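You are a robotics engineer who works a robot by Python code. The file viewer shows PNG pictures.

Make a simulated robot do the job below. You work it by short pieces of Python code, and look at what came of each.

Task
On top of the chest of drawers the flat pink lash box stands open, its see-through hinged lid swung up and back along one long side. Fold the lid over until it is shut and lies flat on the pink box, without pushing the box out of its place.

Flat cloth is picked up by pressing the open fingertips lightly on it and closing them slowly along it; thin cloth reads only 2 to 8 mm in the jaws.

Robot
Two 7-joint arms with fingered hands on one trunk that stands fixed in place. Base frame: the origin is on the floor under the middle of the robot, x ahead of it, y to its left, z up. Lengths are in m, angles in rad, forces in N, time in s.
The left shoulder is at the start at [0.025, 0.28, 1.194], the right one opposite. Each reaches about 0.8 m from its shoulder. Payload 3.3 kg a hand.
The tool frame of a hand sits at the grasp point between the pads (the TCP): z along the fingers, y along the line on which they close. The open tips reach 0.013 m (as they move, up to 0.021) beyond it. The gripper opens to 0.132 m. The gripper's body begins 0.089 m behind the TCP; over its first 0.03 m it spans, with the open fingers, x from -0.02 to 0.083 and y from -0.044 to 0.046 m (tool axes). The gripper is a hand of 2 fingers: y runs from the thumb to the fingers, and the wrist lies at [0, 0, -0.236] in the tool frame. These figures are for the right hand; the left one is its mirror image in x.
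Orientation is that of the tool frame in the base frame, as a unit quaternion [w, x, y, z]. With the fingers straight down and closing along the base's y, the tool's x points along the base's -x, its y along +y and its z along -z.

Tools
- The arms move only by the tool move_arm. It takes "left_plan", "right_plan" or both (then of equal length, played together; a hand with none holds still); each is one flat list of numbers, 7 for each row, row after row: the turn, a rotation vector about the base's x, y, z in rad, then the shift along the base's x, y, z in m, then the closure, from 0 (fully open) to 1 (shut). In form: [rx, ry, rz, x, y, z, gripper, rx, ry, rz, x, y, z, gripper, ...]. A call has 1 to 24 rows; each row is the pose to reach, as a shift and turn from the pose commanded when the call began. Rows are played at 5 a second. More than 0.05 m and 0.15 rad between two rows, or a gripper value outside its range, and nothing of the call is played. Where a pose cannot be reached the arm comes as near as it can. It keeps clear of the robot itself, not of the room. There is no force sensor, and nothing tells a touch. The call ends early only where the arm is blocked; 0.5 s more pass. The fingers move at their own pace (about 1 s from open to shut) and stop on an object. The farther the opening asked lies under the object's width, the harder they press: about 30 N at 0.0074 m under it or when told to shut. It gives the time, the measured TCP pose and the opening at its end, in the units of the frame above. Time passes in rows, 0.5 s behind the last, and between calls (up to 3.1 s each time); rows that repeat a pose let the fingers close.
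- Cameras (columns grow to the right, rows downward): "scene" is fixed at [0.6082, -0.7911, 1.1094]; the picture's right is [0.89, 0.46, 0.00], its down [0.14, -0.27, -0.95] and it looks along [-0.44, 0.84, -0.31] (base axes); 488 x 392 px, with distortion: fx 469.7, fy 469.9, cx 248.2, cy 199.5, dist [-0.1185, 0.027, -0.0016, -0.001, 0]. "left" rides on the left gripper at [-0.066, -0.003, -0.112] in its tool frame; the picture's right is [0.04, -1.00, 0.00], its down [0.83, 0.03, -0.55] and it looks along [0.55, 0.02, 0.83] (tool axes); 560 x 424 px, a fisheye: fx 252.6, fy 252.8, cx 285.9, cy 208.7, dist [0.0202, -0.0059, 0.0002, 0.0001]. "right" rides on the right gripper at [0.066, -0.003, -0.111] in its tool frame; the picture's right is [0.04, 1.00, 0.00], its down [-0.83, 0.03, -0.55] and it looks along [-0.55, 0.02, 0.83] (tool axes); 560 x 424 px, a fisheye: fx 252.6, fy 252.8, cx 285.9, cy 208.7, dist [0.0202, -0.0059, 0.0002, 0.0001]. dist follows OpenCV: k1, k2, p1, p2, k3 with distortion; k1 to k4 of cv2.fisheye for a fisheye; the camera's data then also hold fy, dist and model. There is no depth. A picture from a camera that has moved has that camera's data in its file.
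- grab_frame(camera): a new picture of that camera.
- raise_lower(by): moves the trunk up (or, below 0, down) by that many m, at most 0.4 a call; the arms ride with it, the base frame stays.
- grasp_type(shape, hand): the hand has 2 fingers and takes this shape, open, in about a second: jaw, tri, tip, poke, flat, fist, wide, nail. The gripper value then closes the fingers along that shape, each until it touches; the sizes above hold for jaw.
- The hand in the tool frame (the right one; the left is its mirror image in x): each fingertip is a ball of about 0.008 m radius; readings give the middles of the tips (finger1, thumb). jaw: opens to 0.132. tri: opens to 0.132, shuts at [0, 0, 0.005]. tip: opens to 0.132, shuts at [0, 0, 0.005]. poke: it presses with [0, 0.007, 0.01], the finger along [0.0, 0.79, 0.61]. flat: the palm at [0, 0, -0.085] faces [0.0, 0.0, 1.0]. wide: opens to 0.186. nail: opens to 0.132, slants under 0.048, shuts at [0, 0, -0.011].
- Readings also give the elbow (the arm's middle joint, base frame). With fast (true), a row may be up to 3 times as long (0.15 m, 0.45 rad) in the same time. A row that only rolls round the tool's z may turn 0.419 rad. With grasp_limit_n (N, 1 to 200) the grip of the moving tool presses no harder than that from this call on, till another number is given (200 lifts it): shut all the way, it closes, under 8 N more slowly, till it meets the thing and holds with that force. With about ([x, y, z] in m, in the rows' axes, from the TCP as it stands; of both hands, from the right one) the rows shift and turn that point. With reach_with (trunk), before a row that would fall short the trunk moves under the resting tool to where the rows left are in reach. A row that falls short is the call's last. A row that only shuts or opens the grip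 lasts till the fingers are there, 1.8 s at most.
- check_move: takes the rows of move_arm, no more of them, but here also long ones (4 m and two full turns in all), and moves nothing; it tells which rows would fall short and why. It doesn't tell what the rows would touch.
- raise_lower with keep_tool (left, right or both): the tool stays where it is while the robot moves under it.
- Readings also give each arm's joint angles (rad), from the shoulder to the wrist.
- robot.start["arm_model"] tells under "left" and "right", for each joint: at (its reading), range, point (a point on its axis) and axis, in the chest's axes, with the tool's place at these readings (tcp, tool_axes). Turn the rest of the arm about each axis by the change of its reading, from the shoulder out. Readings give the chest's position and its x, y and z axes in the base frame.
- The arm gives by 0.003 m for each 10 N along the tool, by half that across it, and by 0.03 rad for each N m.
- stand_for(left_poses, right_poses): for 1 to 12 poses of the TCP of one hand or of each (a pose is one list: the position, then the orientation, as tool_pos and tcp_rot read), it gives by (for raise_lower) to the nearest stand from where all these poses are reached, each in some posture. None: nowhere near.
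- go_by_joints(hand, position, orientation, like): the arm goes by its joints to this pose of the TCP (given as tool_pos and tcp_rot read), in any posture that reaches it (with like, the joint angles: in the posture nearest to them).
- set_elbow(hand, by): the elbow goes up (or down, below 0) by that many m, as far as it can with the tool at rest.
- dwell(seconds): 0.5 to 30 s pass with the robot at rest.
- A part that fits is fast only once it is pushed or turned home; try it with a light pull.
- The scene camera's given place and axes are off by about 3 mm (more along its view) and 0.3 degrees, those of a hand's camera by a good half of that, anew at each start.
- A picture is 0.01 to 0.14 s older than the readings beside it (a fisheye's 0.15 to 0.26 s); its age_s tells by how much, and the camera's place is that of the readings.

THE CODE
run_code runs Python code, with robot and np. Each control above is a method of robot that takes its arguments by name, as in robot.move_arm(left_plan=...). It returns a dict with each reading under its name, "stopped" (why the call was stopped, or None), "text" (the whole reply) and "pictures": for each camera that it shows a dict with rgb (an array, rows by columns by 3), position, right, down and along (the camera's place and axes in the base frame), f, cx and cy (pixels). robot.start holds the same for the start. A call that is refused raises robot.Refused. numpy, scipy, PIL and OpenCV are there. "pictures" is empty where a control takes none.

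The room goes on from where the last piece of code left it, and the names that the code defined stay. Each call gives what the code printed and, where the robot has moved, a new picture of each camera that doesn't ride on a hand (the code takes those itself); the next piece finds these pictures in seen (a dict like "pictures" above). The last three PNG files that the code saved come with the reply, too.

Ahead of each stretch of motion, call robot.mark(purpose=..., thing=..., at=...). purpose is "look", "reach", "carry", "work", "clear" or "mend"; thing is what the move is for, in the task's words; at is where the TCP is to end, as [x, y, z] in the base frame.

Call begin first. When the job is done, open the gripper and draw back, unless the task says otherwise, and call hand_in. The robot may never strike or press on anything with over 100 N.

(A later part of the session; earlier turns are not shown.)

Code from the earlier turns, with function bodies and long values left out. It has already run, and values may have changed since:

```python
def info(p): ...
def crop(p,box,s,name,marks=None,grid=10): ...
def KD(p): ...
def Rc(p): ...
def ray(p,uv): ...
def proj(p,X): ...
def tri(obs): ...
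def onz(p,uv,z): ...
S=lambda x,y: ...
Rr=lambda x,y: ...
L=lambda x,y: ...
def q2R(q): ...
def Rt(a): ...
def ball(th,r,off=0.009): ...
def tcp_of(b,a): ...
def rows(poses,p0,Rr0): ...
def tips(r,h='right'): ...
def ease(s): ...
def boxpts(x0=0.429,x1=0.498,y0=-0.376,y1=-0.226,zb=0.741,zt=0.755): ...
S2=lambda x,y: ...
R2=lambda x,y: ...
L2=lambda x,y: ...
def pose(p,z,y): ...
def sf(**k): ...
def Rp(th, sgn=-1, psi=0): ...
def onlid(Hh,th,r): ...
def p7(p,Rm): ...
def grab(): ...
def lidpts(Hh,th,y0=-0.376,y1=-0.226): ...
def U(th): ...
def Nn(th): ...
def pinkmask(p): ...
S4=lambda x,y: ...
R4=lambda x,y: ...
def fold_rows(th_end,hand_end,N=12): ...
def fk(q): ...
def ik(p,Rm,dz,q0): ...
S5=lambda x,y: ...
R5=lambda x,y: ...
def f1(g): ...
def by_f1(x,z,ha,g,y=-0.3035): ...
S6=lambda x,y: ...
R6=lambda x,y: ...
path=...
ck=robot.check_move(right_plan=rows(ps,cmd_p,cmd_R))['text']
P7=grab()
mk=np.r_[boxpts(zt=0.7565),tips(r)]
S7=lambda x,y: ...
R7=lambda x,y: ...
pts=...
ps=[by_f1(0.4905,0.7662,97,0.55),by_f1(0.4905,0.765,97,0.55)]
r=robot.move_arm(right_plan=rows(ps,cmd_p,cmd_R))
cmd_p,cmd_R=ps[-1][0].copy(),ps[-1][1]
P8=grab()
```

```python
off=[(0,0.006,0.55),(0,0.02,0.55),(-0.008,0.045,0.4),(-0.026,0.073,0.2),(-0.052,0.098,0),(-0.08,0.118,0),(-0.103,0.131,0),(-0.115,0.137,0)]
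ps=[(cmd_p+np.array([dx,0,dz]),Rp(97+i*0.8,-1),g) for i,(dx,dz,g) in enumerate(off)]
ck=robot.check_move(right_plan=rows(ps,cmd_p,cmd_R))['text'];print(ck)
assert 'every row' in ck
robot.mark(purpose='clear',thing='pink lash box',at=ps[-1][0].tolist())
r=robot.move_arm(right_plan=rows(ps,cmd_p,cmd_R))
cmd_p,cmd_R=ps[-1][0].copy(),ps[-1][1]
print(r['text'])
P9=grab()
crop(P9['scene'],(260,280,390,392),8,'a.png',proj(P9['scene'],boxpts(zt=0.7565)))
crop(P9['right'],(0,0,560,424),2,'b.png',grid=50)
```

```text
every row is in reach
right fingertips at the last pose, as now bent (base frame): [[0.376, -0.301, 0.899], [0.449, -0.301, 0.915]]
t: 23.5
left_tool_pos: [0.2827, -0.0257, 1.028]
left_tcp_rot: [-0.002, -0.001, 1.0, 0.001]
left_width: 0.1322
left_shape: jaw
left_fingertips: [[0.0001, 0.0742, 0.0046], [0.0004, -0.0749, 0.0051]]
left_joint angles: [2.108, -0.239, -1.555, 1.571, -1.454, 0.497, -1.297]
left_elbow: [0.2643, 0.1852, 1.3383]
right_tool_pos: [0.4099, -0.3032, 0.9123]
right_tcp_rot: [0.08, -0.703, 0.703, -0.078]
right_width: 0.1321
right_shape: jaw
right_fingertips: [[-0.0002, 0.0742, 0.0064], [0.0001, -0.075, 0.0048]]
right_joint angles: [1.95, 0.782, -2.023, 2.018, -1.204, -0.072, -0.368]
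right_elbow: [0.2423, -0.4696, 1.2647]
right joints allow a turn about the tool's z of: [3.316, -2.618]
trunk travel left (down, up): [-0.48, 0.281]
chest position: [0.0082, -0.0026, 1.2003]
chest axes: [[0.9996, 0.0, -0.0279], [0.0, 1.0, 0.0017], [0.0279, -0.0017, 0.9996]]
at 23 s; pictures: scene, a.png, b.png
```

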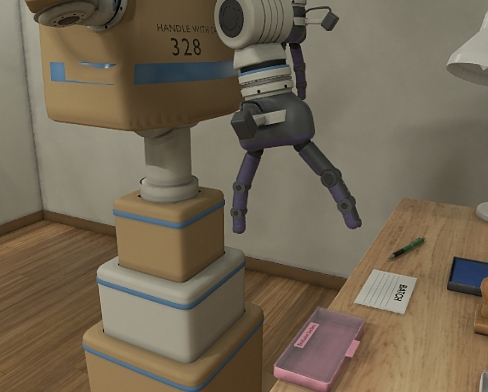

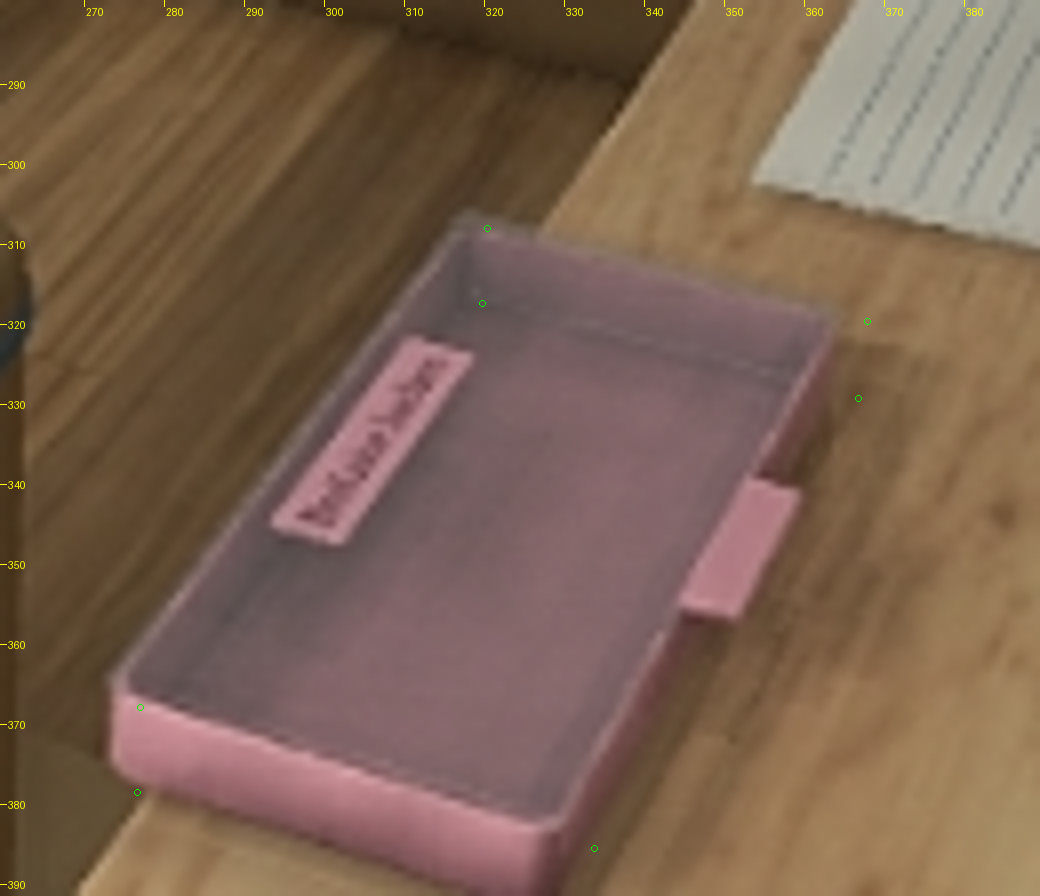

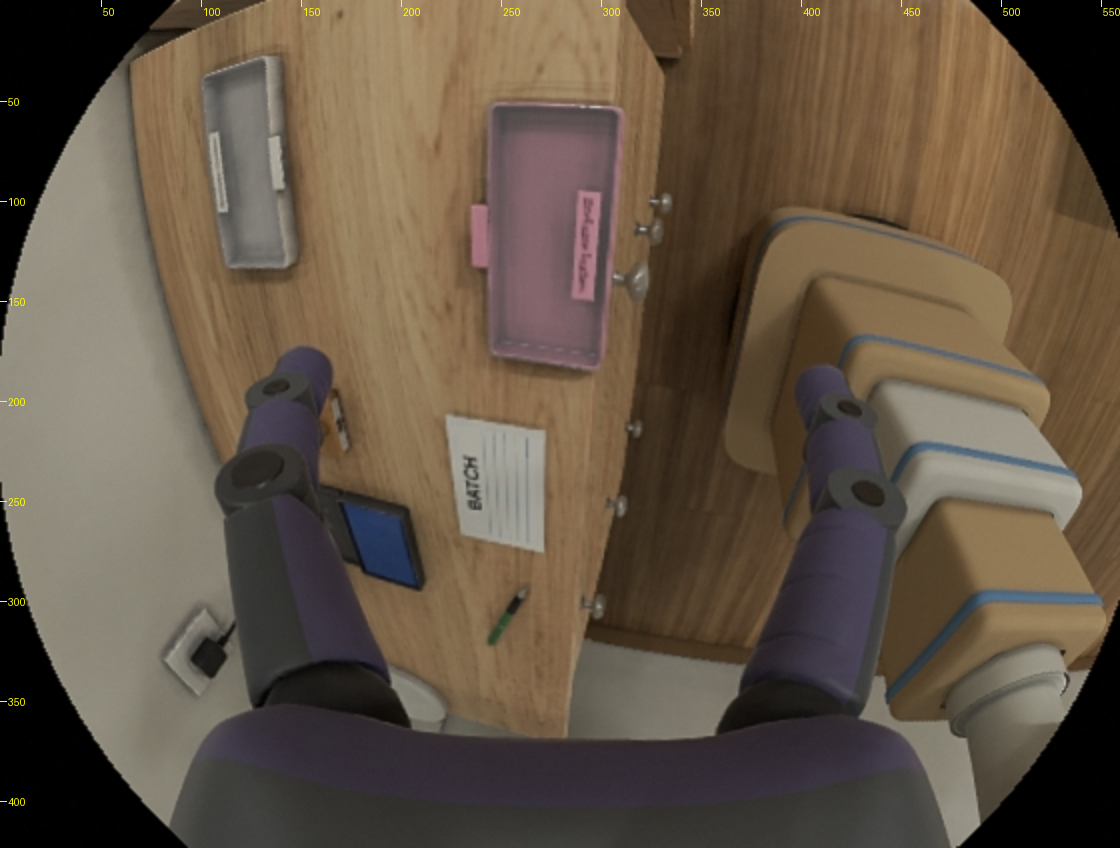

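Request:
hand_in()

```text
Handed in.
```

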